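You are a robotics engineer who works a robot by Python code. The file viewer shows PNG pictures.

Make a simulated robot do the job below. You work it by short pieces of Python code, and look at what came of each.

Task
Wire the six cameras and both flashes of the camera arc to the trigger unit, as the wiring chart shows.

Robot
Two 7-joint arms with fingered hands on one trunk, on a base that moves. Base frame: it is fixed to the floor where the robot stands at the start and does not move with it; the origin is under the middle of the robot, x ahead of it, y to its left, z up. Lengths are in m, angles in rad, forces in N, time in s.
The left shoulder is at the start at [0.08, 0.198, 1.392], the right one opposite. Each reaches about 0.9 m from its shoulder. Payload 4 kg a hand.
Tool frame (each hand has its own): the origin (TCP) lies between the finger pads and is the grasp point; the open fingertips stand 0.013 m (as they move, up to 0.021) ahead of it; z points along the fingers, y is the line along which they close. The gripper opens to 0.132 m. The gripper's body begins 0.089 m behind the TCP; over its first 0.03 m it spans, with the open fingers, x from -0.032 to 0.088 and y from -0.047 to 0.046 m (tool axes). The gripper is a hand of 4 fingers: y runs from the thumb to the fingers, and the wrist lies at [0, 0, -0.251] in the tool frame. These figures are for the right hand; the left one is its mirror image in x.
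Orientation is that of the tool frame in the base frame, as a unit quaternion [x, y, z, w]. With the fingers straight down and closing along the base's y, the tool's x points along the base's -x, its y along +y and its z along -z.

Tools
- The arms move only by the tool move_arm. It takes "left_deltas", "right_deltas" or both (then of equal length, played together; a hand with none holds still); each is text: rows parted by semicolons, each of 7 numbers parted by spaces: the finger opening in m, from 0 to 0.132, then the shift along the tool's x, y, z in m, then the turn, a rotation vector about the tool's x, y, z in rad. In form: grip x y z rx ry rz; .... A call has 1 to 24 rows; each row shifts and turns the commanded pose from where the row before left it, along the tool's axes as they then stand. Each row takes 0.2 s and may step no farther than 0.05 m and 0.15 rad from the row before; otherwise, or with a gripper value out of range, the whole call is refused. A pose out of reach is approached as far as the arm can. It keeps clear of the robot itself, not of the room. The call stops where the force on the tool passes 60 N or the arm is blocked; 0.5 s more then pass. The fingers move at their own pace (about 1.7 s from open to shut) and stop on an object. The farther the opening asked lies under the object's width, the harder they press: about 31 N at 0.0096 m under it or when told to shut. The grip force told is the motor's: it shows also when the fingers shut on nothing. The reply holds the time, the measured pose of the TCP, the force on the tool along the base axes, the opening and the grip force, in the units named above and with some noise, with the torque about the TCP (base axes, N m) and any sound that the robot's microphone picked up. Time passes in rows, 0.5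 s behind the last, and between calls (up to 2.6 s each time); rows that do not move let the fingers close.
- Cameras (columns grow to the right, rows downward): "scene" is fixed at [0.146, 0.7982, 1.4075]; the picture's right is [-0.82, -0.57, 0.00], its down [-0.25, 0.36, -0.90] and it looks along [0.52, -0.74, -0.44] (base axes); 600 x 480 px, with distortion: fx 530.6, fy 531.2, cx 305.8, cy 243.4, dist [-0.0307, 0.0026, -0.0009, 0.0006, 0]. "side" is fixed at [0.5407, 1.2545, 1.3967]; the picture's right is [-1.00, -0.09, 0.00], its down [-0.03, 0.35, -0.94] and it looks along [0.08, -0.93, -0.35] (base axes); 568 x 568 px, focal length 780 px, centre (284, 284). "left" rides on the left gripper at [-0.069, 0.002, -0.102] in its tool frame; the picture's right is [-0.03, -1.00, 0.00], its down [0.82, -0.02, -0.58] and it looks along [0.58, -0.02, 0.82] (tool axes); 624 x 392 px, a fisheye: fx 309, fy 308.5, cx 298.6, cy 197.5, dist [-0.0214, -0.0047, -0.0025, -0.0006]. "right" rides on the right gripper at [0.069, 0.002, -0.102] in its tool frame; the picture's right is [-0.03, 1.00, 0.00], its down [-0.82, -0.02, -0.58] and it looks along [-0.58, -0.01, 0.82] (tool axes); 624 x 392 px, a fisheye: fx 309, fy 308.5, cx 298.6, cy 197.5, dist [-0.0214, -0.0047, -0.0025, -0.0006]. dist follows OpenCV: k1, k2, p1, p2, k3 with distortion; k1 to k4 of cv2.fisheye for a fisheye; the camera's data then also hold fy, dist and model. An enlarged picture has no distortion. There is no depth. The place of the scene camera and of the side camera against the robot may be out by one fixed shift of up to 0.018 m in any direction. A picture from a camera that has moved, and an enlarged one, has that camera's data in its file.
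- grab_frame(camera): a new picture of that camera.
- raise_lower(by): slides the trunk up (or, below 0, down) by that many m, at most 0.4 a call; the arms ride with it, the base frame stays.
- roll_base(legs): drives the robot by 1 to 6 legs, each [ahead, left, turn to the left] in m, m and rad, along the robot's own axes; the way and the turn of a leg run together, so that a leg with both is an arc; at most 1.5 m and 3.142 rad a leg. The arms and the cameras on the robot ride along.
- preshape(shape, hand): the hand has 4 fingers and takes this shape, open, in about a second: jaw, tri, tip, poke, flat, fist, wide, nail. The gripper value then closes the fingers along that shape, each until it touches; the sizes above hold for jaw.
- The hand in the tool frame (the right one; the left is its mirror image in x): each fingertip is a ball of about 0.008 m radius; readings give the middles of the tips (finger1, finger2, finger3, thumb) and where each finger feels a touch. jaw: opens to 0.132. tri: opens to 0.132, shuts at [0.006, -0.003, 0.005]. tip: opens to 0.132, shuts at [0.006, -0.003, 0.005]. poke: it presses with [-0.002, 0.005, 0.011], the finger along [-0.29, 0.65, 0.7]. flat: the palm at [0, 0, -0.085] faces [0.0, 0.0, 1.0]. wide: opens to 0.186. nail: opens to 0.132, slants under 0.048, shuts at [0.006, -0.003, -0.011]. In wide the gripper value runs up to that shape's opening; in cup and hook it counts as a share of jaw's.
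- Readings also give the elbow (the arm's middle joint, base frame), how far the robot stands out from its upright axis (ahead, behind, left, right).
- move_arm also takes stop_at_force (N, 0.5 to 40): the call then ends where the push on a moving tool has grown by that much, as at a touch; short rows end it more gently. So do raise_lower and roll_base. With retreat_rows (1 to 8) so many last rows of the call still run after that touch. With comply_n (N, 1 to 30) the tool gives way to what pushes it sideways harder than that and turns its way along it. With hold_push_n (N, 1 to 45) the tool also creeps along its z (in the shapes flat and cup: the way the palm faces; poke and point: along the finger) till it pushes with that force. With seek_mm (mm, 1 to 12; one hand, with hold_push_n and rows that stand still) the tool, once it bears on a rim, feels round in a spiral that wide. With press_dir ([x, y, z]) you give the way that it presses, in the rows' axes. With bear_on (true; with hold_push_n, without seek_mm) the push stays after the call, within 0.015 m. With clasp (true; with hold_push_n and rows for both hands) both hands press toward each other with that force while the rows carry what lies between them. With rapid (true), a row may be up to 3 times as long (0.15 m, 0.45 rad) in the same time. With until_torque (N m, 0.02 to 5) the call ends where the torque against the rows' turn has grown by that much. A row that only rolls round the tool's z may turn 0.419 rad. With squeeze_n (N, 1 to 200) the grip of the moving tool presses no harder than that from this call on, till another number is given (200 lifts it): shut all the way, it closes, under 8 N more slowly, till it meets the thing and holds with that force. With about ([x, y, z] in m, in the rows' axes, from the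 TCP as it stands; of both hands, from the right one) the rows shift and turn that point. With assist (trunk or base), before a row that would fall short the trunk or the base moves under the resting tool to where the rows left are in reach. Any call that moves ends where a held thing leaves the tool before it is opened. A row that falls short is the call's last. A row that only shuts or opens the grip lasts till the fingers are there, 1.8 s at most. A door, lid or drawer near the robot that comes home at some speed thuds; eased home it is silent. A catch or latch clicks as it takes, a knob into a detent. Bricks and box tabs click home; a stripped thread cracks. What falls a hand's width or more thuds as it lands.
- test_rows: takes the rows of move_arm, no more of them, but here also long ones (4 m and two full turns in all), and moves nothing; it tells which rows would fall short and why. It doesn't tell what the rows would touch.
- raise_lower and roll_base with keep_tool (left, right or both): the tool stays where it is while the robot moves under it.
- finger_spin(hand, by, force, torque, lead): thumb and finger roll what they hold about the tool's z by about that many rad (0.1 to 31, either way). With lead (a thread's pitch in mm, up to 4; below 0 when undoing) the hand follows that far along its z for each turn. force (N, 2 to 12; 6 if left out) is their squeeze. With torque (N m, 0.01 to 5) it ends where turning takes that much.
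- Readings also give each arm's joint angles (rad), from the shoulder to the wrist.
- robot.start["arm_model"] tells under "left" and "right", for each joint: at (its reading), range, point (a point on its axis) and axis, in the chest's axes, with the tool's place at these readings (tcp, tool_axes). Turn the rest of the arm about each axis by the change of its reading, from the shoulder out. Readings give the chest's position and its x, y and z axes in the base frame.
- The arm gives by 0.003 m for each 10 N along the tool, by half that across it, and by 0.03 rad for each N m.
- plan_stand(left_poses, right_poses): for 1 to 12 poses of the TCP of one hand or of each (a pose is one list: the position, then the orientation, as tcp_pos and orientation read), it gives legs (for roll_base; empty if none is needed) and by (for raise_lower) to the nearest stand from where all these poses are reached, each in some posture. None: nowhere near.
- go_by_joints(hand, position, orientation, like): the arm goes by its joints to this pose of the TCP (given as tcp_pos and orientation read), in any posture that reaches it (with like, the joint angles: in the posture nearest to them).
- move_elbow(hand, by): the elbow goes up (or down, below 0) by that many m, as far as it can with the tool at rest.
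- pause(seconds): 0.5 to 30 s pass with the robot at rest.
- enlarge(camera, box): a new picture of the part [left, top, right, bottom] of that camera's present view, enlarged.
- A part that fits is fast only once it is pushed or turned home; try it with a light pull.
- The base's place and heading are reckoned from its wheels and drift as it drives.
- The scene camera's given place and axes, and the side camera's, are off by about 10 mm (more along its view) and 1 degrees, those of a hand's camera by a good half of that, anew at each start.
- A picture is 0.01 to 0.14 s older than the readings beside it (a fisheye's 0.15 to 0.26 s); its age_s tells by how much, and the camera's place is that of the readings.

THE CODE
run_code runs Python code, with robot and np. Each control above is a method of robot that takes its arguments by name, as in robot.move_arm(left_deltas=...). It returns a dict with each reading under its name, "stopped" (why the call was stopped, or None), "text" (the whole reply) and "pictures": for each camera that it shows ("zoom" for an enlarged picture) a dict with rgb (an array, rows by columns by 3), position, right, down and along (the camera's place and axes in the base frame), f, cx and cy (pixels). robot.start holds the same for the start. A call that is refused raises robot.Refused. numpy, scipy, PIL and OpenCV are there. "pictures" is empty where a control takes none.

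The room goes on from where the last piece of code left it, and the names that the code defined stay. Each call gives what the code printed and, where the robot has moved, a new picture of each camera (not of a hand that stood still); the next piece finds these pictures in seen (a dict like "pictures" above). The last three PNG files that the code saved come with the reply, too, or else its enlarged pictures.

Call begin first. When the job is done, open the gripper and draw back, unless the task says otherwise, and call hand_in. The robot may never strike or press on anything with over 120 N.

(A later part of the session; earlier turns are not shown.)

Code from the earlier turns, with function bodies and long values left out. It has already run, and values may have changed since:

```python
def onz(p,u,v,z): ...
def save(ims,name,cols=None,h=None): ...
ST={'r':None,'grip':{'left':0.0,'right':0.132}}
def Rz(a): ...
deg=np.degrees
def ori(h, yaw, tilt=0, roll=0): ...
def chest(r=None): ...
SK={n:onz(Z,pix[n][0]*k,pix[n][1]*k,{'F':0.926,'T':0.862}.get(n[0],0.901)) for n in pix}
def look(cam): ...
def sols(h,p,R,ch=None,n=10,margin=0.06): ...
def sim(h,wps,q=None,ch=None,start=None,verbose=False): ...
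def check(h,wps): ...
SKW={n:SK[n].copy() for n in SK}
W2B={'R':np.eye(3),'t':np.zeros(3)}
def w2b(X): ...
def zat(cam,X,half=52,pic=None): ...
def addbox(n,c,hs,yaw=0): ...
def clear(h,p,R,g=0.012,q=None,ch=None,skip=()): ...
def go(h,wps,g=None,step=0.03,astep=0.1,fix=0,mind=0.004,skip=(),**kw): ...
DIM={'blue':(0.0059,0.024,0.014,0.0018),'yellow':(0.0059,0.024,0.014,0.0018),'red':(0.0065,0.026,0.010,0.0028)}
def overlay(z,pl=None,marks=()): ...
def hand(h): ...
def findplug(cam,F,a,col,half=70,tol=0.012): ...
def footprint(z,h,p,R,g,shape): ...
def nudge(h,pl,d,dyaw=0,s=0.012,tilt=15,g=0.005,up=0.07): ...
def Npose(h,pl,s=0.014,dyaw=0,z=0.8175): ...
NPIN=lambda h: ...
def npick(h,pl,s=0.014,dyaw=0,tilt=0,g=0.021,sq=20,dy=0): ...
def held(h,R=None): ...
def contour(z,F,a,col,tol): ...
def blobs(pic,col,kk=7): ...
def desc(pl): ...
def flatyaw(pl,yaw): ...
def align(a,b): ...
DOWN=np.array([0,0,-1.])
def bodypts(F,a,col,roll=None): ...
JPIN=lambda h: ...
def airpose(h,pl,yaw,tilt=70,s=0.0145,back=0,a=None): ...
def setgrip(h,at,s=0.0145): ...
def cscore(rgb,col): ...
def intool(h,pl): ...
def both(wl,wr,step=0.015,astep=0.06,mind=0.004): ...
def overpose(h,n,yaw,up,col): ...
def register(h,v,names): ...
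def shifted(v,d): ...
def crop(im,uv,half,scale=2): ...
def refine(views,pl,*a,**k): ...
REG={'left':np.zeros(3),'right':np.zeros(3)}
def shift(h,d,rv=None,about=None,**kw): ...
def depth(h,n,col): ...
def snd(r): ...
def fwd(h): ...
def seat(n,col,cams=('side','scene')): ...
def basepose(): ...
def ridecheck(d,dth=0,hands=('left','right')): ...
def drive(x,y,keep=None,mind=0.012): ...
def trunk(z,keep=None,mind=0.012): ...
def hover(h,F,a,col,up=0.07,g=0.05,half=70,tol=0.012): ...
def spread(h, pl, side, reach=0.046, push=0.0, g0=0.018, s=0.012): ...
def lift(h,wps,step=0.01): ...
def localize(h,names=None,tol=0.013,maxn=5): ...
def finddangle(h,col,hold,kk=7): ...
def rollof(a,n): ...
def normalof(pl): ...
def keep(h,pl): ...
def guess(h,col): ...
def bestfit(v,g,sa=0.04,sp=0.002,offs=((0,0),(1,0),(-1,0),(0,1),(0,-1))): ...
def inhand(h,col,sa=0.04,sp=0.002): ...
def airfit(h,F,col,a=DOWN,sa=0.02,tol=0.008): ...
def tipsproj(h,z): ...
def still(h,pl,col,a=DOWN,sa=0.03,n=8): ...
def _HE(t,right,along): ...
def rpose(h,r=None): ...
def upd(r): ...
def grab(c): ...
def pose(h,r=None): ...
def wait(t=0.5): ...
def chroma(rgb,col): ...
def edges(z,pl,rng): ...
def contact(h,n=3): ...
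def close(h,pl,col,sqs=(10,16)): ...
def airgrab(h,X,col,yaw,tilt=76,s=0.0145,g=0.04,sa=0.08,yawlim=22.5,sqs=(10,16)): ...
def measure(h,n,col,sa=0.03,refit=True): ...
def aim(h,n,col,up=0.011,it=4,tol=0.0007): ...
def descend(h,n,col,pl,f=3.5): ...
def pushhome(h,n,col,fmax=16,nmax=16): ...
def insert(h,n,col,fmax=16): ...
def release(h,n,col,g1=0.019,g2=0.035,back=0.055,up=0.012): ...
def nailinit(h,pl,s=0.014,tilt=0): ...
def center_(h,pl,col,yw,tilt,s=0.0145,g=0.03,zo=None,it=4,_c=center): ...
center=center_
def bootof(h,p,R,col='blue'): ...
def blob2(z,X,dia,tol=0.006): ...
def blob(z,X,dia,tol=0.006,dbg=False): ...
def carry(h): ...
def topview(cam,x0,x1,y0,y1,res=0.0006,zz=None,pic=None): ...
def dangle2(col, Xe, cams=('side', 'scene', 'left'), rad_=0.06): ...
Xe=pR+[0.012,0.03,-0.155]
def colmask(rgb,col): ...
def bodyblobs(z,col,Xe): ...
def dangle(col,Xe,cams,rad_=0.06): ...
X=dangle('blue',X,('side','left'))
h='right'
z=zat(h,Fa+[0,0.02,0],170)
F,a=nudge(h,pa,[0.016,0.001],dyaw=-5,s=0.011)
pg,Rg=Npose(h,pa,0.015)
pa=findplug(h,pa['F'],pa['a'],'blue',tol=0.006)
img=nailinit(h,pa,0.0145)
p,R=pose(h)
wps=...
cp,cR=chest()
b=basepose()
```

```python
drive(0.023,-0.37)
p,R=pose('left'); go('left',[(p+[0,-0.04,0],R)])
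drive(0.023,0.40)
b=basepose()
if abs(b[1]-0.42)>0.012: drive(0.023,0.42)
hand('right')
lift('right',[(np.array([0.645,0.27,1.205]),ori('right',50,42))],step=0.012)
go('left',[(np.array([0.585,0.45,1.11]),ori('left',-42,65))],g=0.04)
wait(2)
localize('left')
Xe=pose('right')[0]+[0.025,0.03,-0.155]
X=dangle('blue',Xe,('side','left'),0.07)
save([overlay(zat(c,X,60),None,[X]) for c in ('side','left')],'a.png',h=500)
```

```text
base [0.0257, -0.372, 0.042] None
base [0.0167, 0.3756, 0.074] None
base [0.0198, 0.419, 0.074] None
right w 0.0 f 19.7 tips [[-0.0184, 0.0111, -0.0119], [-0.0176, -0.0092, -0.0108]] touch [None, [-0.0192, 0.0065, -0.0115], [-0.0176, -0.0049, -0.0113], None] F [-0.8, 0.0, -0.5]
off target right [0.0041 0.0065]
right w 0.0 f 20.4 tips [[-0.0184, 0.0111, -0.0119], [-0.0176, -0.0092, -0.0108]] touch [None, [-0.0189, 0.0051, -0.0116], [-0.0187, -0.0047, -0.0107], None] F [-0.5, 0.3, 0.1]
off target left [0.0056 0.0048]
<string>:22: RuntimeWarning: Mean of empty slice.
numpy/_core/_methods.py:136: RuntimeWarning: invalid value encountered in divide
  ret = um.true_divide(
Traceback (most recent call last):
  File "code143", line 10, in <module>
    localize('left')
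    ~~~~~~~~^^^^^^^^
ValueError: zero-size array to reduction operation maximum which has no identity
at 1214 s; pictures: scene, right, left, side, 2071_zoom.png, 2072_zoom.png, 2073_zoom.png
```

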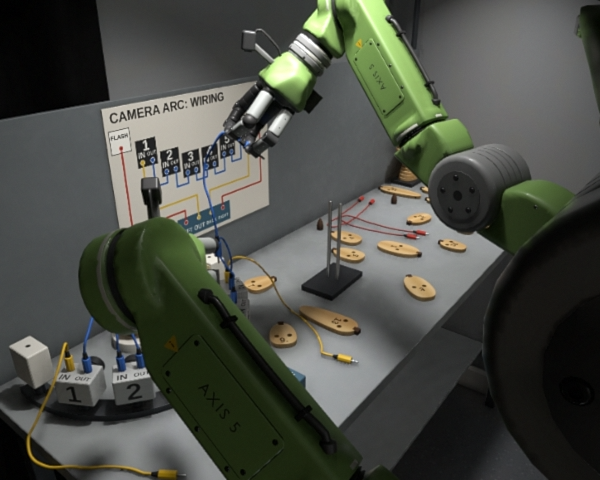

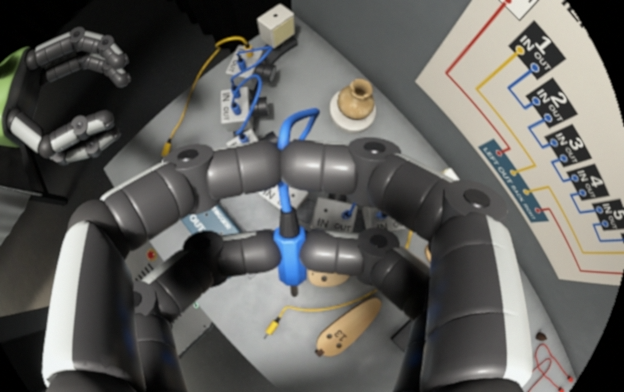

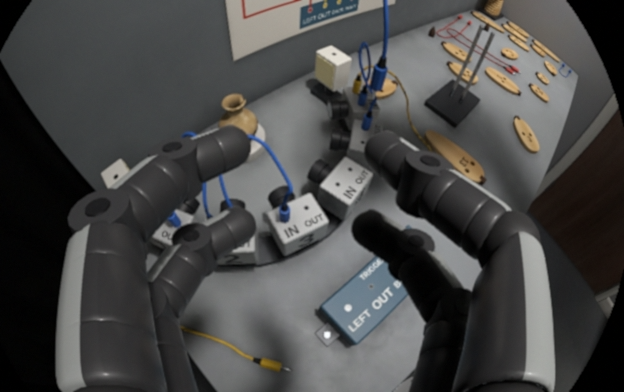

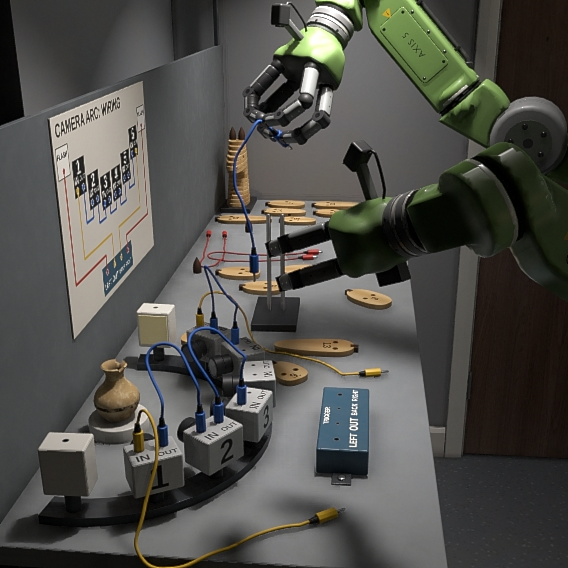

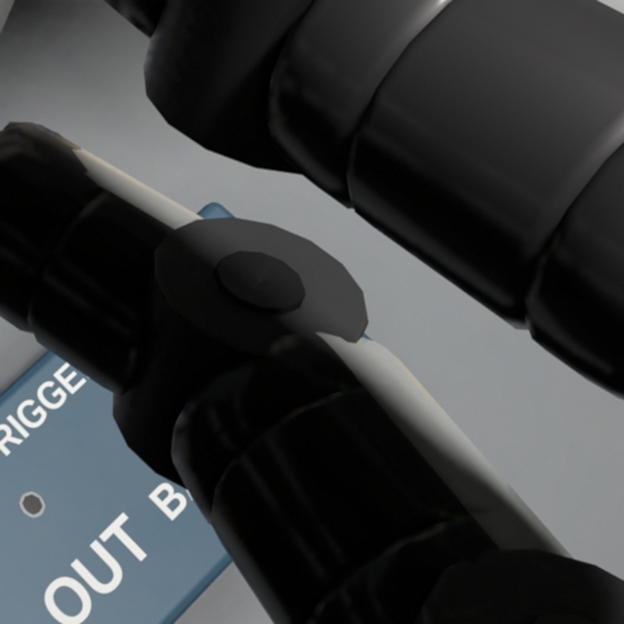

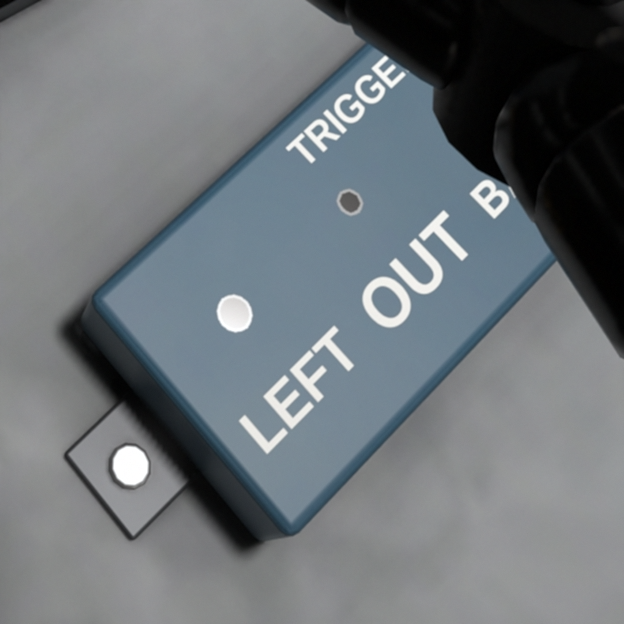

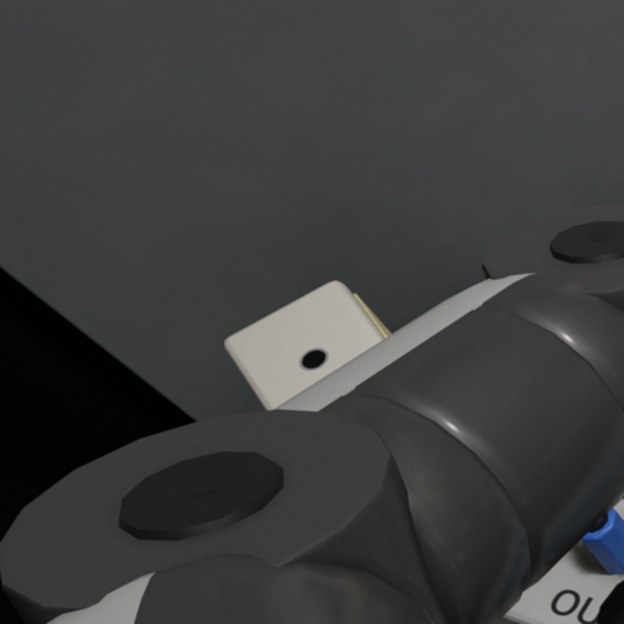

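```python
print(W2B, SK['4I'], SKW['4I'])
c=localize.__code__; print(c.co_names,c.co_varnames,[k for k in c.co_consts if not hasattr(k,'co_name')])
c=w2b.__code__; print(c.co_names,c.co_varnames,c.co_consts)
c=drive.__code__; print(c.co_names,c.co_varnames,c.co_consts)
z=zat('left',SK['4I'],120)
save([overlay(z,None,[SK[n] for n in SK])],'a.png',h=800)
```

```text
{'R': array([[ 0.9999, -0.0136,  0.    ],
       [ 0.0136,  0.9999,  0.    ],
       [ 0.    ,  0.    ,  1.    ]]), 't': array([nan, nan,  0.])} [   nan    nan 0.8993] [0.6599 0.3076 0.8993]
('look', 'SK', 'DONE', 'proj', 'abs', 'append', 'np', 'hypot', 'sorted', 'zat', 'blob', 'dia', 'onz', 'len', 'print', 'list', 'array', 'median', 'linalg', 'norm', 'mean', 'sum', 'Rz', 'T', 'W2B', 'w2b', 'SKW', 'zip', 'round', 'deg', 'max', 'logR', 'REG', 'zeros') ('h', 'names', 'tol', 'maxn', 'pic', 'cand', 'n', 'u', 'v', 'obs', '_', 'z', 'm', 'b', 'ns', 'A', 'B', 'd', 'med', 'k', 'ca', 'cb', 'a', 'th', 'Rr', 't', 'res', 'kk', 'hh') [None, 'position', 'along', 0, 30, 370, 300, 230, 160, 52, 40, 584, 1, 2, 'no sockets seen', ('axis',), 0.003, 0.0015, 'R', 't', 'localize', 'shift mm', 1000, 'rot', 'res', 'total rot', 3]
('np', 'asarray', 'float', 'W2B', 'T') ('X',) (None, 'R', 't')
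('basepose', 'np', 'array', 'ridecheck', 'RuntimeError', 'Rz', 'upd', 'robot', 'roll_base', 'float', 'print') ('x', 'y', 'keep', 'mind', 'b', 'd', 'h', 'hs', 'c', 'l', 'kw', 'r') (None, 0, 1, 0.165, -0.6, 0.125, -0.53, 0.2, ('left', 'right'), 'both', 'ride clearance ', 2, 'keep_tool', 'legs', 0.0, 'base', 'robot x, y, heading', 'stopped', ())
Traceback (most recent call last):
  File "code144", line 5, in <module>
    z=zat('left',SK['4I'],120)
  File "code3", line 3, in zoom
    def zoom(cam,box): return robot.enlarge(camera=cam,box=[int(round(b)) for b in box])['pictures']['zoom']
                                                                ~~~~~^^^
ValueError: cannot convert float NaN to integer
at 1217 s; pictures: none, as the robot has not moved
```

```python
def setw2b(Rm,t):
    W2B['R']=Rm; W2B['t']=np.array(t,float)
    for n in SKW: SK[n]=w2b(SKW[n])
    for hh in REG: REG[hh]=np.zeros(3)
def fitw2b(obs):
    ns=list(obs); A=np.array([SKW[n][:2] for n in ns]); B=np.array([obs[n][:2] for n in ns]); ca,cb=A.mean(0),B.mean(0); a=A-ca; b=B-cb
    th0=np.arctan2(W2B['R'][1,0],W2B['R'][0,0]); lam=0.002
    th=np.arctan2((a[:,0]*b[:,1]-a[:,1]*b[:,0]).sum()+lam*np.sin(th0),(a*b).sum()+lam*np.cos(th0))
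    Rm=Rz(th); t=np.r_[cb-Rm[:2,:2]@ca,0]; res=np.linalg.norm(A@Rm[:2,:2].T+t[:2]-B,axis=1)
    return Rm,t,res
v=look('left')
pix={'3O':(307,208),'TL':(348,307),'TO':(371,286),'FL':(115,175)}
obs={n:onz(v,*pix[n],SKW[n][2]) for n in pix}
Rm,t,res=fitw2b(obs); print(deg(np.arctan2(Rm[1,0],Rm[0,0])),t,res)
setw2b(Rm,t); print({n:(SK[n]-SKW[n]).round(4) for n in ('4I','FL','TL')})
localize_old=localize
def localize(h,names=None,tol=0.013,maxn=5):
    R0,t0=W2B['R'].copy(),W2B['t'].copy()
    try: localize_old(h,names,tol,maxn)
    except Exception as e: print('localize failed',e); setw2b(R0,t0); return False
    if np.isnan(W2B['t']).any(): setw2b(R0,t0); return False
    return True
localize('left',tol=0.006)
z=zat('left',SK['4I'],120)
save([overlay(z,None,[SK[n] for n in SK])],'a.png',h=800)
```

```text
0.9092048421124773 [0.0046 0.0103 0.    ] [0.0017 0.0007 0.0003 0.0019]
{'4I': array([-0.0003,  0.0207,  0.    ]), 'FL': array([-0.0037,  0.0236,  0.    ]), 'TL': array([-0.0017,  0.0189,  0.    ])}
localize ['3O', '4I', '4O', '5I', 'FR'] shift mm [-1.1  1.   0. ] rot 0.26 res 0.28 total rot 1.17
at 1220 s; pictures: a.png
```

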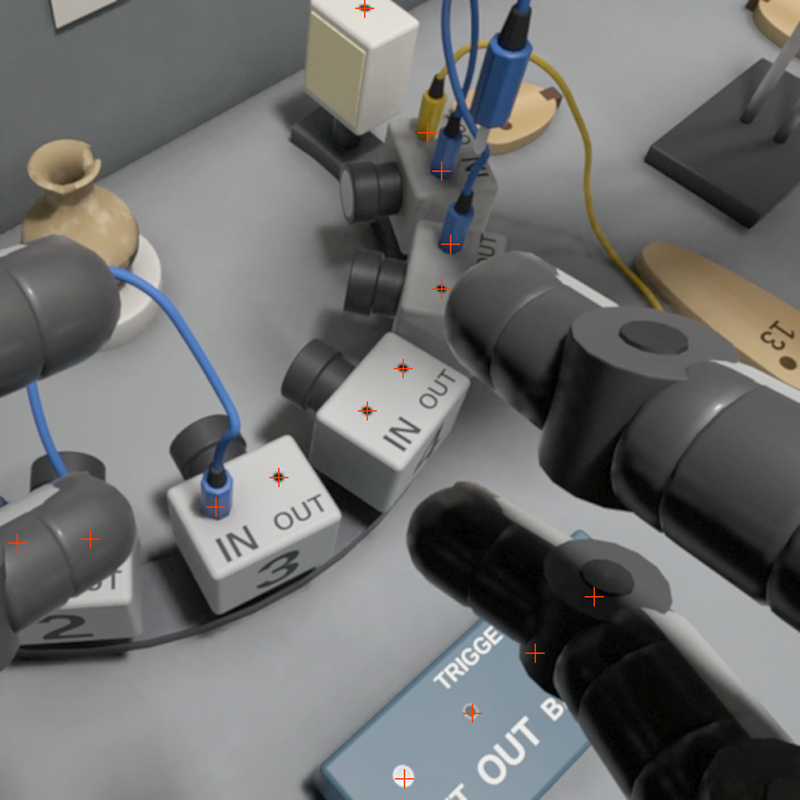

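```python
def stagefit(h,F,col,a=DOWN,tol=0.005,maxjump=0.006,sa=0.04):
    for i in range(3):
        pl=airfit(h,F,col,a=a,sa=sa,tol=tol)
        if np.linalg.norm(pl['F']-F)<maxjump: return pl
        wait(0.7); tol=0.003
    save([overlay(pl['z'],pl)],'a.png',h=500); raise RuntimeError('fit jumps')
def grab2(h,X,col,yaw,tilt=76,s=0.0145,cams=None):
    L=DIM[col][1]; pl={'F':X+DOWN*L/2,'a':DOWN.copy(),'col':col}
    p1,R1=airpose(h,pl,yaw,tilt,back=0.065); go(h,[(p1,R1)],g=0.04,step=0.02); wait(0.7)
    pl=stagefit(h,pl['F'],col,maxjump=0.012,tol=0.007)
    p1,R1=airpose(h,dict(pl,a=DOWN),yaw,tilt,back=0.025); go(h,[(p1,R1)],g=0.04,step=0.012); wait(0.7)
    pl=stagefit(h,pl['F'],col,maxjump=0.009); yw=flatyaw(pl,yaw); print('yaw',round(yw,1))
    p1,R1=airpose(h,pl,yw,tilt,back=0.009); go(h,[(p1,R1)],g=0.034,step=0.01); wait(0.7)
    pl=stagefit(h,pl['F'],col,a=pl['a'],sa=0.03); yw=flatyaw(pl,yw); print('yaw',round(yw,1))
    pl=center(h,pl,col,yw,tilt,s=s); i0=tipsproj(h,dict(pl['z'],pl=pl)); save([i0],'a.png',h=500)
    close(h,pl,col); pl=inhand(h,col); keep(h,pl); save([i0,overlay(pl['z'],pl)],'a.png',h=500); return pl
Xe=pose('right')[0]+[0.025,0.03,-0.155]
X=dangle('blue',Xe,('side','left'),0.07)
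pl=grab2('left',X,'blue',-50,77)
hand('left'); hand('right'); print(pose('right')[0]-pose('left')[0])
h='left'
for yaw in (-60,-52,-45,-38):
    ps,Rs=overpose(h,'5I',yaw,-0.0138,'blue')[:2]; w=sim(h,[(ps+[0,0,0.04],Rs),(ps,Rs)]); q=w[2][-1]
    print(yaw,clear(h,ps,Rs,0.003,q=q),clear(h,ps,Rs,0.019,q=q),float(w[0]),q.round(2))
```

```text
dangle (np.float64(0.019375704105346697), array([0.6593, 0.3025, 1.0455]), [0.0006, 0.0006])
off target left [0.0045 0.0066]
left F [0.6543 0.3058 1.0406] tilt 0.7 a [-0.008  0.01  -1.   ] roll 8 cost 26.1 [115] | s 10.4 off [-11.5   3.   54.7] at [0.979 0.004 0.205]
left F [0.6375 0.3245 1.0646] tilt 0.3 a [ 0.004  0.003 -1.   ] roll 36 cost 7.7 [44] | s -10.7 off [-0.1 -1.4  0.5] at [0.974 0.001 0.226]
left F [0.6463 0.3147 1.0455] tilt 3.9 a [-0.046  0.049 -0.998] roll 6 cost 24.8 [62] | s 7.5 off [-2.3 -0.9 14.1] at [ 0.987 -0.008  0.159]
left F [0.6418 0.3195 1.0567] tilt 0.5 a [ 0.007  0.005 -1.   ] roll 23 cost 6.1 [45] | s -2.9 off [-1.6 -1.3  7. ] at [0.974 0.004 0.226]
Traceback (most recent call last):
  File "code146", line 19, in <module>
    pl=grab2('left',X,'blue',-50,77)
  File "code146", line 12, in grab2
    pl=stagefit(h,pl['F'],col,maxjump=0.009); yw=flatyaw(pl,yaw); print('yaw',round(yw,1))
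  File "code146", line 6, in stagefit
    save([overlay(pl['z'],pl)],'a.png',h=500); raise RuntimeError('fit jumps')
                                               ^^^^^^^^^^^^^^^^^^^^^^^^^^^^^^^
RuntimeError: fit jumps
at 1240 s; pictures: scene, left, side, a.png
```

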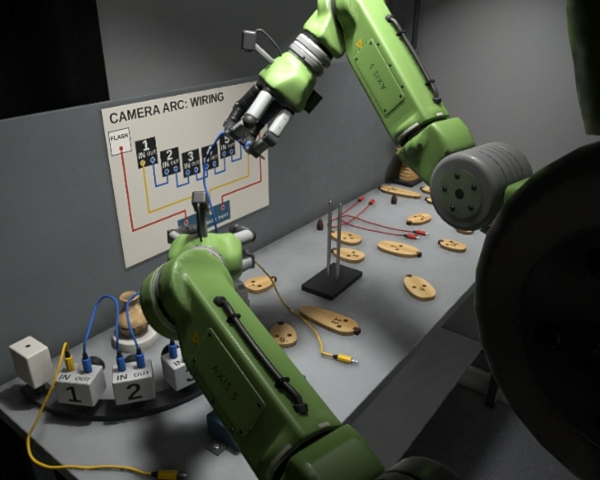

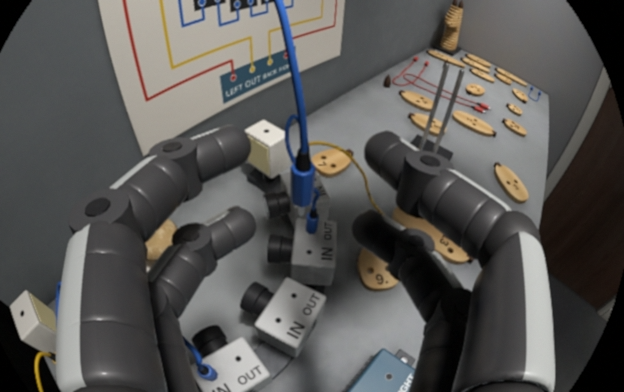

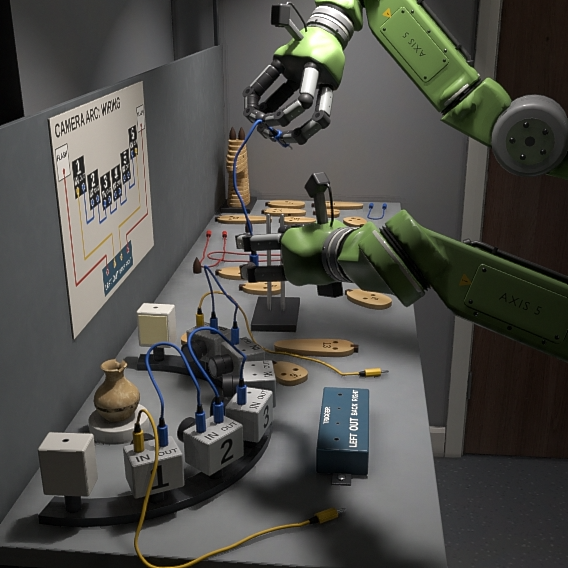

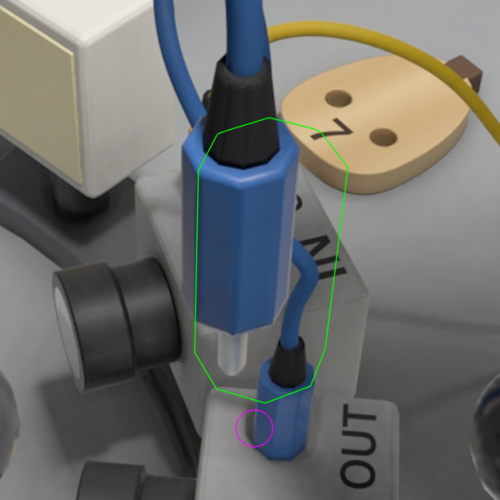

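```python
shift('left',-0.045*fwd('left'),step=0.012)
p,R=pose('right'); lift('right',[(p+[-0.005,-0.10,0.01],R)],step=0.008)
wait(2)
X=dangle('blue',X+[-0.005,-0.10,0.01],('side','left'),0.05)
pl=grab2('left',X,'blue',-52,77)
hand('left'); hand('right'); print(pose('right')[0]-pose('left')[0])
h='left'
for yaw in (-60,-52,-45,-38):
    ps,Rs=overpose(h,'5I',yaw,-0.0138,'blue')[:2]; w=sim(h,[(ps+[0,0,0.04],Rs),(ps,Rs)]); q=w[2][-1]
    print(yaw,clear(h,ps,Rs,0.003,q=q),clear(h,ps,Rs,0.019,q=q),float(w[0]),q.round(2))
```

```text
right w 0.0 f 20.3 tips [[-0.0184, 0.0111, -0.0119], [-0.0176, -0.0092, -0.0108]] touch [None, [-0.0187, 0.0059, -0.0121], [-0.0185, -0.0048, -0.011], None] F [0.5, -0.4, -0.4]
dangle (np.float64(0.004838377144919941), array([0.6547, 0.2052, 1.0564]), [0.0002, 0.0002])
left F [0.656  0.1997 1.0433] tilt 1.5 a [-0.012  0.022 -1.   ] roll 28 cost 6.5 [175] | s 13.6 off [-13.9  -0.9  67.8] at [0.98  0.007 0.201]
left F [0.6562 0.1988 1.0443] tilt 0.4 a [ 0.007  0.003 -1.   ] roll 29 cost 11.7 [162] | s 16.0 off [-5.5  0.5 23.7] at [0.974 0.009 0.225]
yaw -73.7
left F [0.6556 0.2011 1.0446] tilt 0.5 a [ 0.006 -0.007 -1.   ] roll 28 cost 3.7 [151] | s 13.4 off [-1.4  0.9  5.7] at [ 0.972 -0.001  0.233]
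yaw -72.9
left F [0.655  0.201  1.0453] tilt 0.6 a [ 0.008 -0.006 -1.   ] roll 28 cost 4.9 [149] | s 14.3 off [-0.2  0.1  1. ] at [ 0.973 -0.     0.23 ]
left F [0.6553 0.1997 1.0448] tilt 0.6 a [ 0.009 -0.005 -1.   ] roll 28 cost 3.7 [148] | s 15.8 off [-0.2 -0.1  0.9] at [ 0.975 -0.002  0.222]
  tips [[18.7, 12.3, 4.7], [17.1, -10.7, 4.4]] touch-tip [[0.1, -6.4, -0.1], [0.9, 4.7, 0.1]] f 5.0
  tips [[18.7, 12.3, 4.7], [17.1, -10.7, 4.4]] touch-tip [[-0.3, -6.5, 0.5], [1.4, 5.9, 0.3]] f 9.9
  tips [[18.8, 10.9, 4.4], [18.0, -9.7, 5.1]] touch-tip [[0.1, -5.0, 0.5], [0.2, 4.7, -0.1]] f 15.8
left F [0.6559 0.2009 1.0438] tilt 4.6 a [ 0.002  0.08  -0.997] roll 30 cost 31.6 [105] | s 16.7 off [-0.2  0.4  1.3] at [0.99  0.017 0.14 ]
   good 82
left F [0.6561 0.2006 1.0433] tilt 5.0 a [ 0.001  0.087 -0.996] roll 29 cost 29.9 [103] | s 17.2 off [-0.2  0.5  1.8] at [0.991 0.018 0.133]
   good 84
left w 0.0 f 15.8 tips [[0.0188, 0.0109, 0.0044], [0.018, -0.0097, 0.0051]] touch [None, [0.0192, 0.0061, 0.0054], [0.0181, -0.0051, 0.0053], None] F [0.06, 0.24, -0.02]
right w 0.0 f 20.3 tips [[-0.0184, 0.0111, -0.0119], [-0.0176, -0.0092, -0.0108]] touch [None, [-0.0195, 0.0064, -0.0126], [-0.0176, -0.0044, -0.0111], None] F [0.09, 0.33, 0.04]
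[-0.0154 -0.036   0.1361]
-60 (0.0039, 'cabC', 40) (0.0011, 'cabC', 40) 0.0 [-0.37  0.45  0.18  0.72  1.84 -0.86  0.06]
-52 (0.0058, 'cabC', 40) (0.0026, 'cabC', 39) 0.0 [-0.43  0.33  0.23  0.84  1.75 -0.63  0.08]
-45 (0.0072, 'cabC', 39) (0.0043, 'cabC', 39) 0.0 [-0.49  0.28  0.22  0.94  1.65 -0.42  0.1 ]
-38 (0.0082, 'cabC', 39) (0.0063, 'cabC', 39) 0.0 [-0.56  0.29  0.13  1.05  1.44 -0.21  0.23]
at 1286 s; pictures: scene, right, left, side, a.png
```

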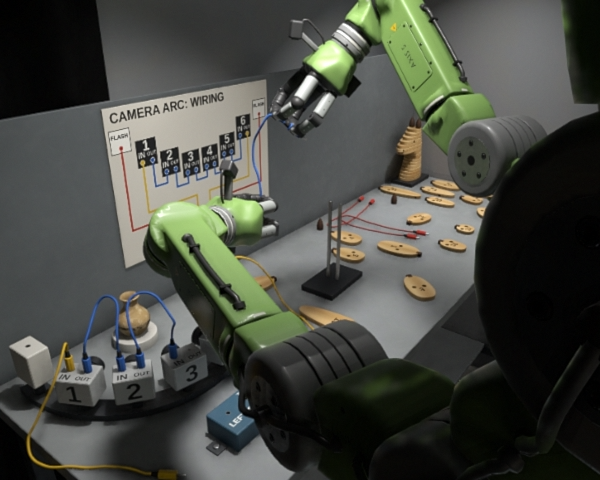

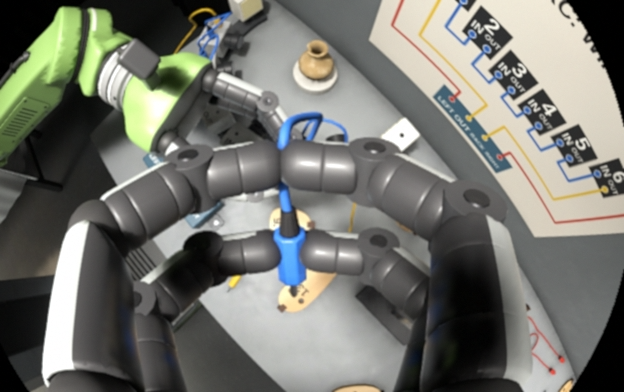

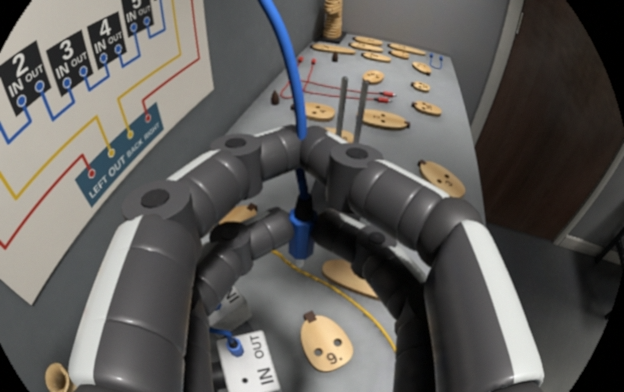

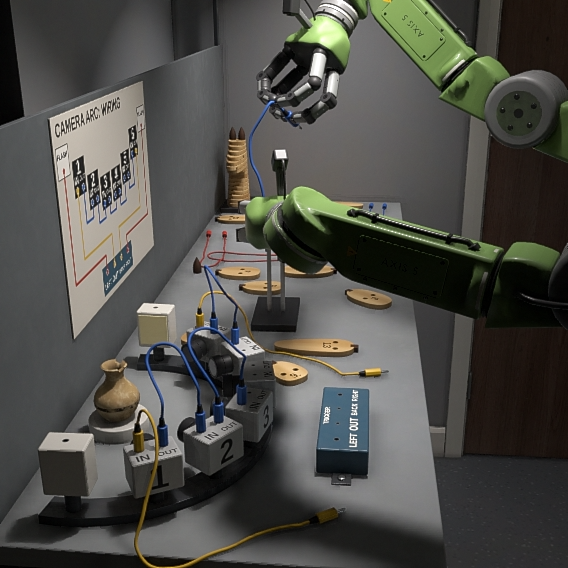

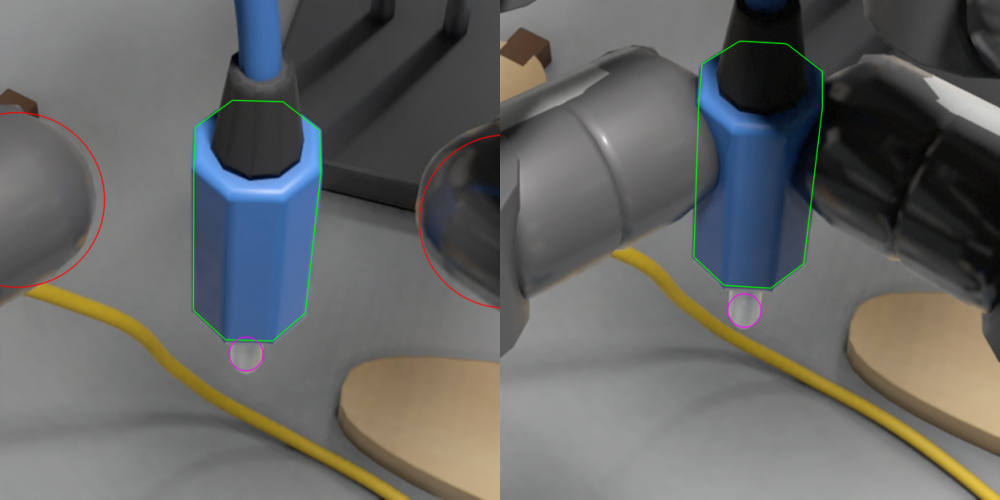

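```python
po,Ro=overpose('left','5I',-52,0.013,'blue')[:2]
pR,RR_=pose('right')
off=np.array([-0.025,-0.045,0.116])
wl=[(np.array([0.655,0.245,1.04]),ori('left',-60,80)),(po+[-0.012,0.015,0.025],Ro),(po,Ro)]
wr=[(wl[0][0]+[-0.018,-0.04,0.128],RR_),(wl[1][0]+[-0.022,-0.043,0.122],RR_),(po+off,RR_)]
print(sim('left',wl)[:2],sim('right',wr,verbose=True)[:2],[clear('left',p,R,0.003) for p,R in wl])
addbox('cabC',[0.742,0.205,0.985],[0.02,0.02,0.04])
both(wl,wr)
hand('left');hand('right')
wait(0.5)
pl=aim('left','5I','blue')
save([overlay(pl['z'],pl),zat('side',SK['5I']+[0,0,0.07],110)],'a.png',h=600)
```

```text
0.0 [ 0.43  0.07  1.4   0.81  1.63 -2.4   1.62]
   0.0 [ 0.36 -0.01  1.27  0.92  1.47 -2.22  1.48]
   0.0 [ 0.39  0.01  1.19  0.9   1.43 -2.14  1.37]
(np.float64(0.0), np.float64(0.09)) (np.float64(0.0), np.float64(0.06)) [(0.0278, 'cabC', 17), (0.0221, 'cabC', 39), (0.0058, 'cabC', 40)]
left w 0.0 f 16.3 tips [[0.0188, 0.0109, 0.0044], [0.018, -0.0097, 0.0051]] touch [None, [0.0173, 0.0066, 0.0052], [0.0178, -0.005, 0.0048], None] F [-0.3, 0.3, -1.4]
right w 0.0 f 19.8 tips [[-0.0184, 0.0111, -0.0119], [-0.0176, -0.0092, -0.0108]] touch [None, [-0.0189, 0.0067, -0.012], [-0.0183, -0.005, -0.0111], None] F [0.5, 0.3, -0.7]
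left F [0.6822 0.2591 0.9234] tilt 1.3 a [-0.016  0.015 -1.   ] roll 9 cost 26.0 [109] | s 17.6 off [-0.3  0.5  2.2] at [0.993 0.018 0.114]
  reg [-0.2  0.5 -0.3] tip-socket mm [-1.9  3.3 10. ] tilt 1.3
  reg [ 0.1  1.  -0.5] tip-socket mm [ 0.9 -0.7  9.5] tilt 0.5
  reg [0.7 0.2 0.1] tip-socket mm [ 0.6 -0.5 10.3] tilt 0.4
  reg [-0.2  0.2 -0.2] tip-socket mm [-0.5  0.2 11.5] tilt 0.3
at 1300 s; pictures: scene, right, left, side, a.png
```

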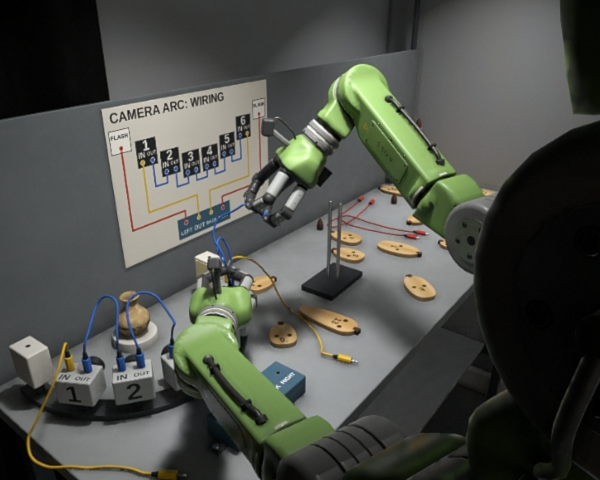

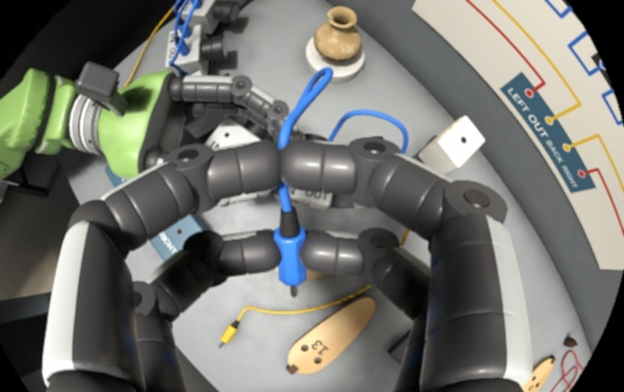

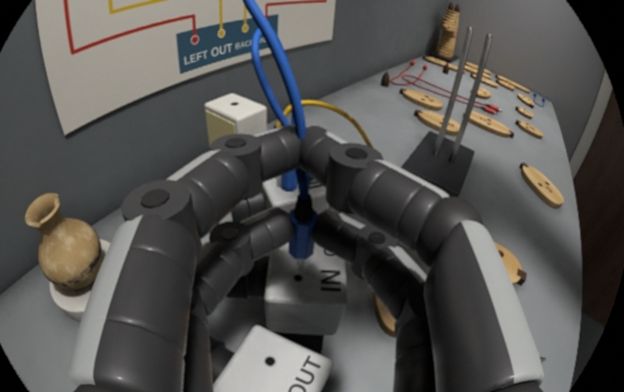

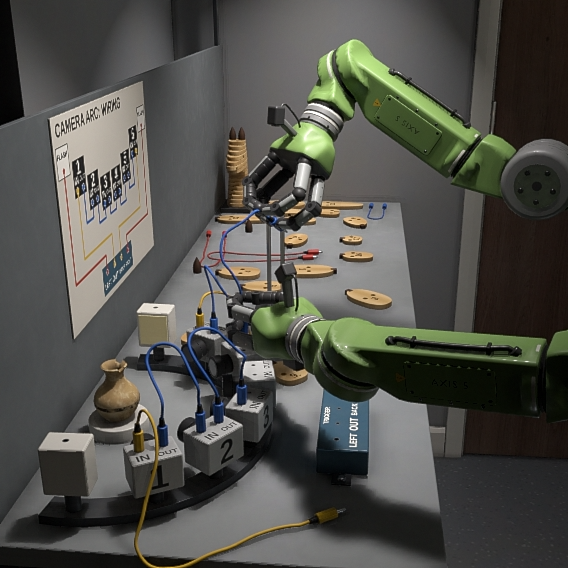

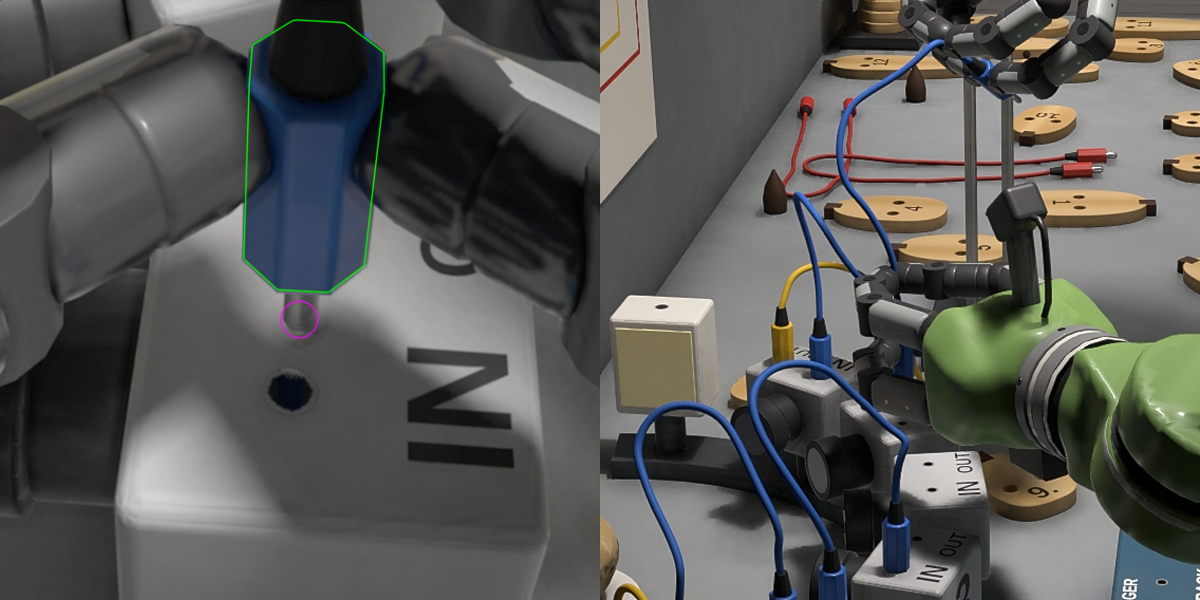

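```python
h='left'
ok,img=insert(h,'5I','blue')
print(ok); hand(h); hand('right')
ims=[img,zat(h,SK['5I']+[0,0,0.01],60)]
if ok:
    release(h,'5I','blue')
    ims+=[zat(h,SK['5I']+[0,0,0.01],60)]
save(ims,'a.png',h=450)
```

```text
left F [0.6835 0.2562 0.9243] tilt 0.4 a [-0.008 -0.002 -1.   ] roll 8 cost 25.9 [116] | s 18.0 off [-0.3  0.5  2.6] at [0.994 0.016 0.111]
  reg [-0.1  0.2 -0.2] tip-socket mm [-0.4 -0.1 11.1] tilt 0.4
STOPPED stopped in row 16 (left hand): the force on the tool changed by as much as was asked; the commanded pose now lies on the row's line, as far along as the tool got
  tip [-0.1 -1.1 -6.3] F [0.4, 0.1, 2.2] []
  push [(np.float64(2.1), ''), (np.float64(5.1), ''), (np.float64(5.1), ''), (np.float64(5.7), ''), (np.float64(6.7), ''), (np.float64(9.3), ''), (np.float64(9.7), ''), (np.float64(10.5), ''), (np.float64(9.3), 'snap'), (np.float64(8.8), ''), (np.float64(10.2), '')] tip [  1.2  -2.1 -17.7] F [-0.23 -0.28 10.19]
  back [np.float64(6.4), np.float64(3.8), np.float64(1.1), np.float64(0.0), np.float64(0.2), np.float64(0.3), np.float64(0.1), np.float64(-0.0), np.float64(-0.3), np.float64(-0.4), np.float64(-2.1)] tip [ -1.   -0.6 -15.1] []
left w 0.0 f 15.6 tips [[0.0172, 0.0122, 0.0054], [0.018, -0.0097, 0.0051]] touch [None, [0.0195, 0.0071, 0.0055], [0.0179, -0.0055, 0.0044], None] F [3.99, -2.51, -2.11]
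True
left w 0.0 f 16.0 tips [[0.0172, 0.0122, 0.0054], [0.018, -0.0097, 0.0051]] touch [None, [0.0199, 0.0067, 0.0051], [0.0183, -0.0047, 0.0055], None] F [3.7, -2.6, -1.0]
right w 0.0 f 19.8 tips [[-0.0184, 0.0111, -0.0119], [-0.0176, -0.0092, -0.0108]] touch [None, [-0.019, 0.0062, -0.0118], [-0.0183, -0.0051, -0.0107], None] F [-0.5, -0.6, -0.2]
  released [0.1, 0.3, 0.1] []
at 1332 s; pictures: scene, left, side, a.png
```

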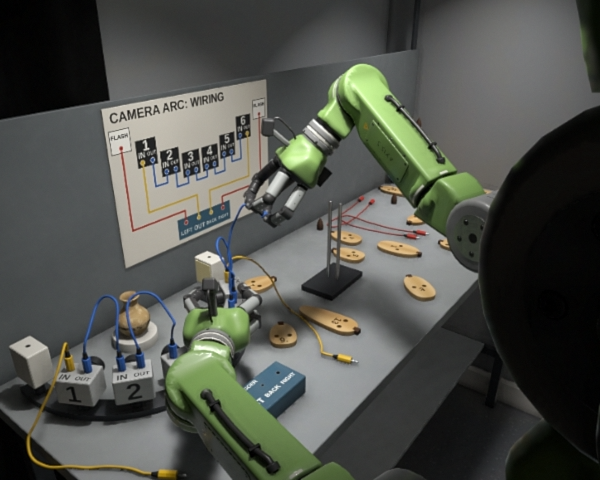

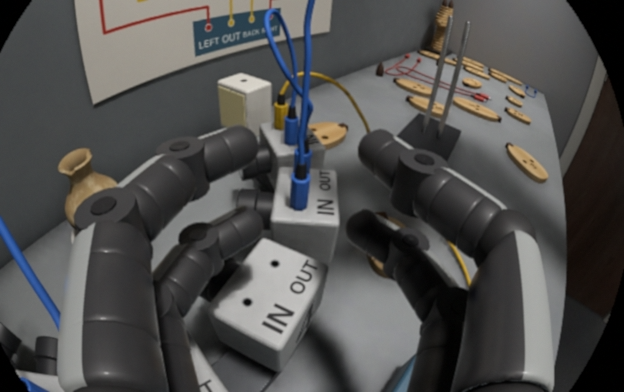

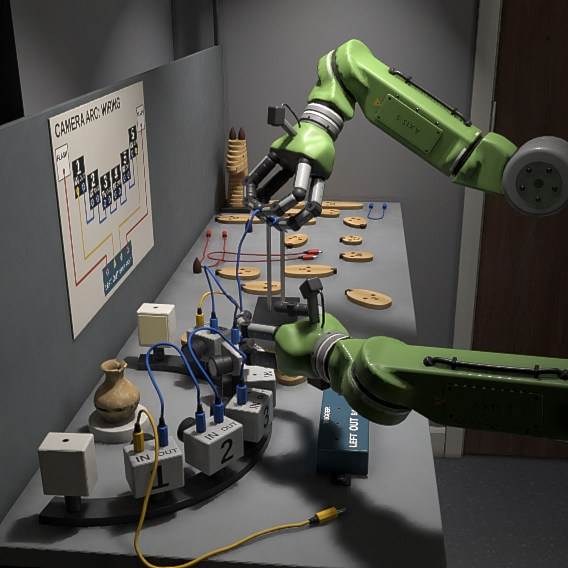

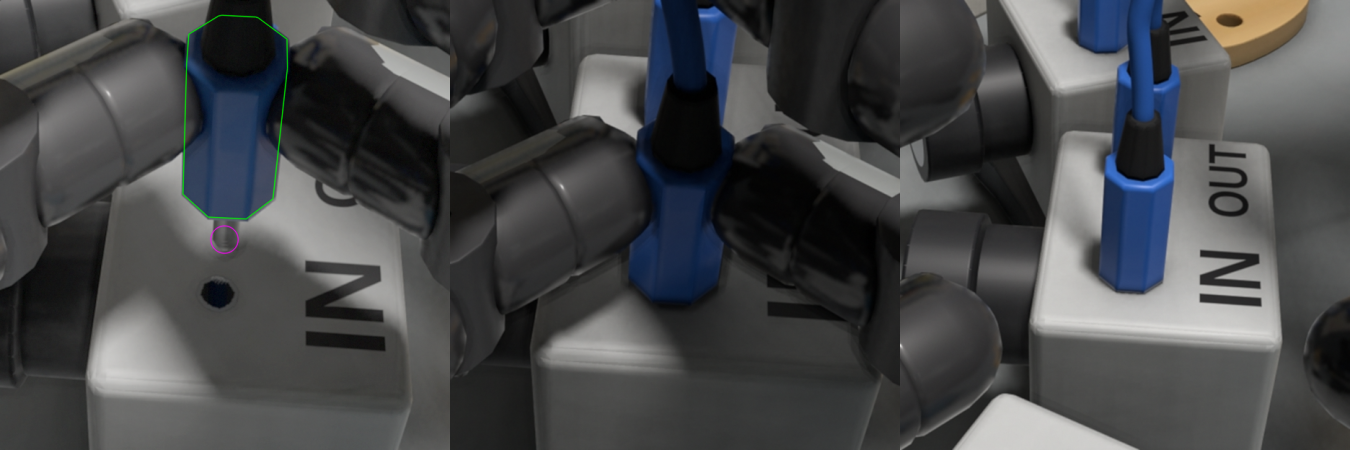

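```python
p,R=pose('left')
go('left',[(p+[-0.04,0.035,0.05],R),(np.array([0.58,0.54,1.12]),ori('left',-32,58))],g=0.04)
h='right'
pl=inhand(h,'blue'); keep(h,pl)
for yaw in (8,11,14,17):
    ps,Rs=overpose(h,'4O',yaw,-0.0138,'blue')[:2]; w=sim(h,[(ps+[0,0,0.08],ori(h,yaw+10,80)),(ps+[0,0,0.04],Rs),(ps,Rs)]); q=w[2][-1]
    print(yaw,clear(h,ps,Rs,0.003,q=q),clear(h,ps,Rs,0.019,q=q),float(w[0]),float(w[1]),q.round(2),(ps+Rs@[0,0,-0.25]).round(3))
print(chest()[0])
save([overlay(pl['z'],pl)]+seat('5I','blue',('side',)),'a.png',h=450)
```

```text
off target left [0.0048 0.0043]
right F [0.6362 0.191  1.0605] tilt 51.9 a [-0.497 -0.61  -0.617] roll 45 cost 33.0 [119] | s 17.0 off [-0.1  0.   1.7] at [-0.997  0.013 -0.072]
   good 77
8 (0.0068, 'plug5I', 17) (0.0054, 'plug5I', 17) 0.0222 1.64 [-0.03 -0.12  0.08  1.52  2.83 -0.19 -1.16] [0.425 0.268 0.917]
11 (0.005, 'plug5I', 17) (0.0033, 'plug5I', 17) 0.0 0.91 [-0.01 -0.02 -0.08  1.52  2.78 -0.29 -1.06] [0.427 0.256 0.917]
14 (0.0034, 'plug5I', 17) (0.0012, 'plug5I', 17) 0.0 0.56 [ 0.03 -0.02 -0.06  1.5   2.51 -0.35 -0.76] [0.43  0.243 0.917]
17 (0.0018, 'plug5I', 17) (-0.001, 'plug5I', 17) 0.0 0.4 [ 0.06 -0.04 -0.    1.46  2.35 -0.43 -0.56] [0.433 0.231 0.917]
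[0.0244 0.4189 1.3387]
at 1340 s; pictures: scene, left, side, a.png
```

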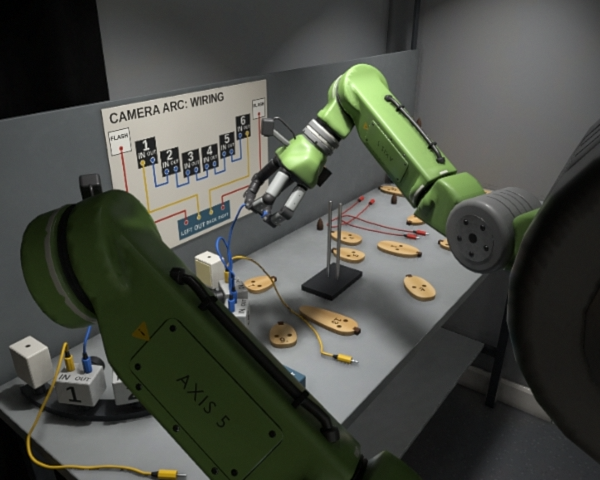

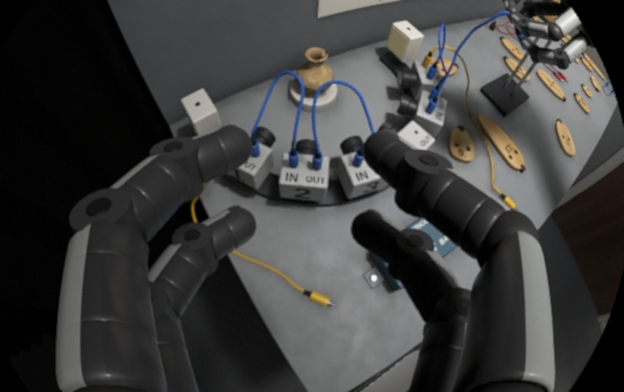

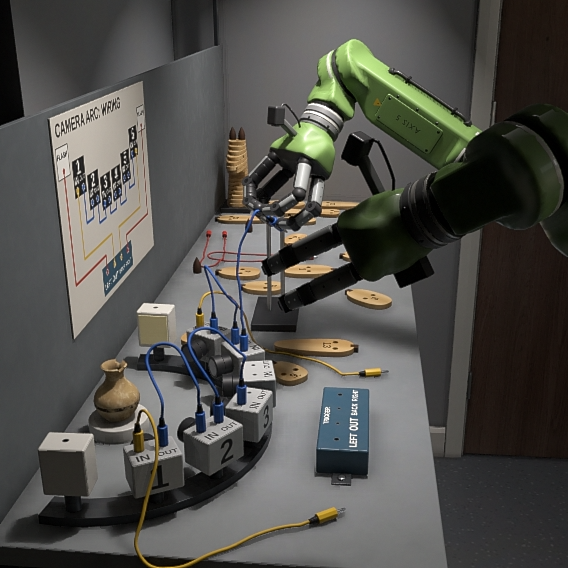

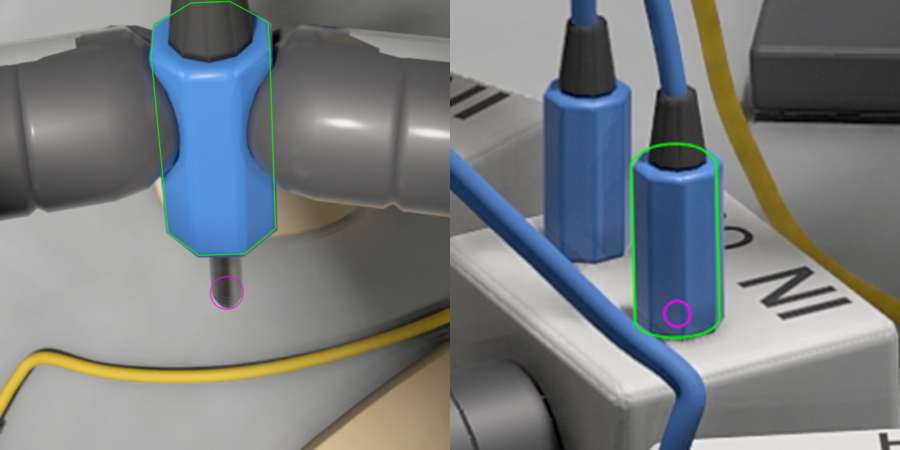

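```python
print([l for l in ST['r']['text'].split('\n') if 'stand' in l.lower() or 'out' in l.lower()][:3])
cp,cR=chest()
for dz in (0,-0.02,-0.04):
  for dy in (0,0.02,0.04):
    ps,Rs=overpose(h,'4O',12,-0.0138,'blue')[:2]
    w=sim(h,[(ps+[-0.005,-0.02,0.10],ori(h,30,72)),(ps+[0,0,0.055],ori(h,18,90)),(ps+[0,0,0.03],Rs),(ps,Rs)],ch=(cp+[0,dy,dz],cR))
    print(dz,dy,float(w[0]),float(w[1]),w[2][-2].round(2),w[2][-1].round(2))
```

```text
["left joints allow a turn about the tool's z of: [4.712, -1.571]", 'stands out: [0.658, 0.275, 0.275, 0.43]']
0 0 0.0 0.61 [-0.   -0.03 -0.09  1.64  2.38 -0.21 -0.68] [-0.   -0.03 -0.06  1.5   2.68 -0.31 -0.95]
0 0.02 0.0 0.45 [ 0.06 -0.08 -0.    1.59  2.22 -0.28 -0.5 ] [ 0.06 -0.05 -0.03  1.49  2.51 -0.35 -0.76]
0 0.04 0.0 0.36 [ 0.13 -0.12  0.08  1.55  2.13 -0.34 -0.38] [ 0.13 -0.06  0.01  1.46  2.39 -0.41 -0.61]
-0.02 0 0.0 0.54 [-0.   -0.05 -0.07  1.7   2.05 -0.17 -0.37] [-0.   -0.03 -0.08  1.59  2.5  -0.24 -0.8 ]
-0.02 0.02 0.0 0.4 [ 0.06 -0.11  0.04  1.64  1.96 -0.24 -0.25] [ 0.06 -0.06 -0.04  1.57  2.33 -0.3  -0.59]
-0.02 0.04 0.0 0.32 [ 0.13 -0.15  0.13  1.59  1.93 -0.32 -0.18] [ 0.13 -0.08  0.02  1.54  2.22 -0.36 -0.46]
-0.04 0 0.0 0.35 [-0.   -0.11  0.04  1.71  1.64 -0.16  0.04] [-0.   -0.03 -0.1   1.68  2.22 -0.19 -0.54]
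-0.04 0.02 0.0 0.31 [ 0.06 -0.16  0.13  1.66  1.69 -0.23  0.03] [ 0.06 -0.07 -0.03  1.65  2.09 -0.26 -0.37]
-0.04 0.04 0.0 0.27 [ 0.13 -0.19  0.2   1.62  1.72 -0.31  0.03] [ 0.13 -0.1   0.04  1.6   2.02 -0.33 -0.27]
at 1340 s; pictures: none, as the robot has not moved
```

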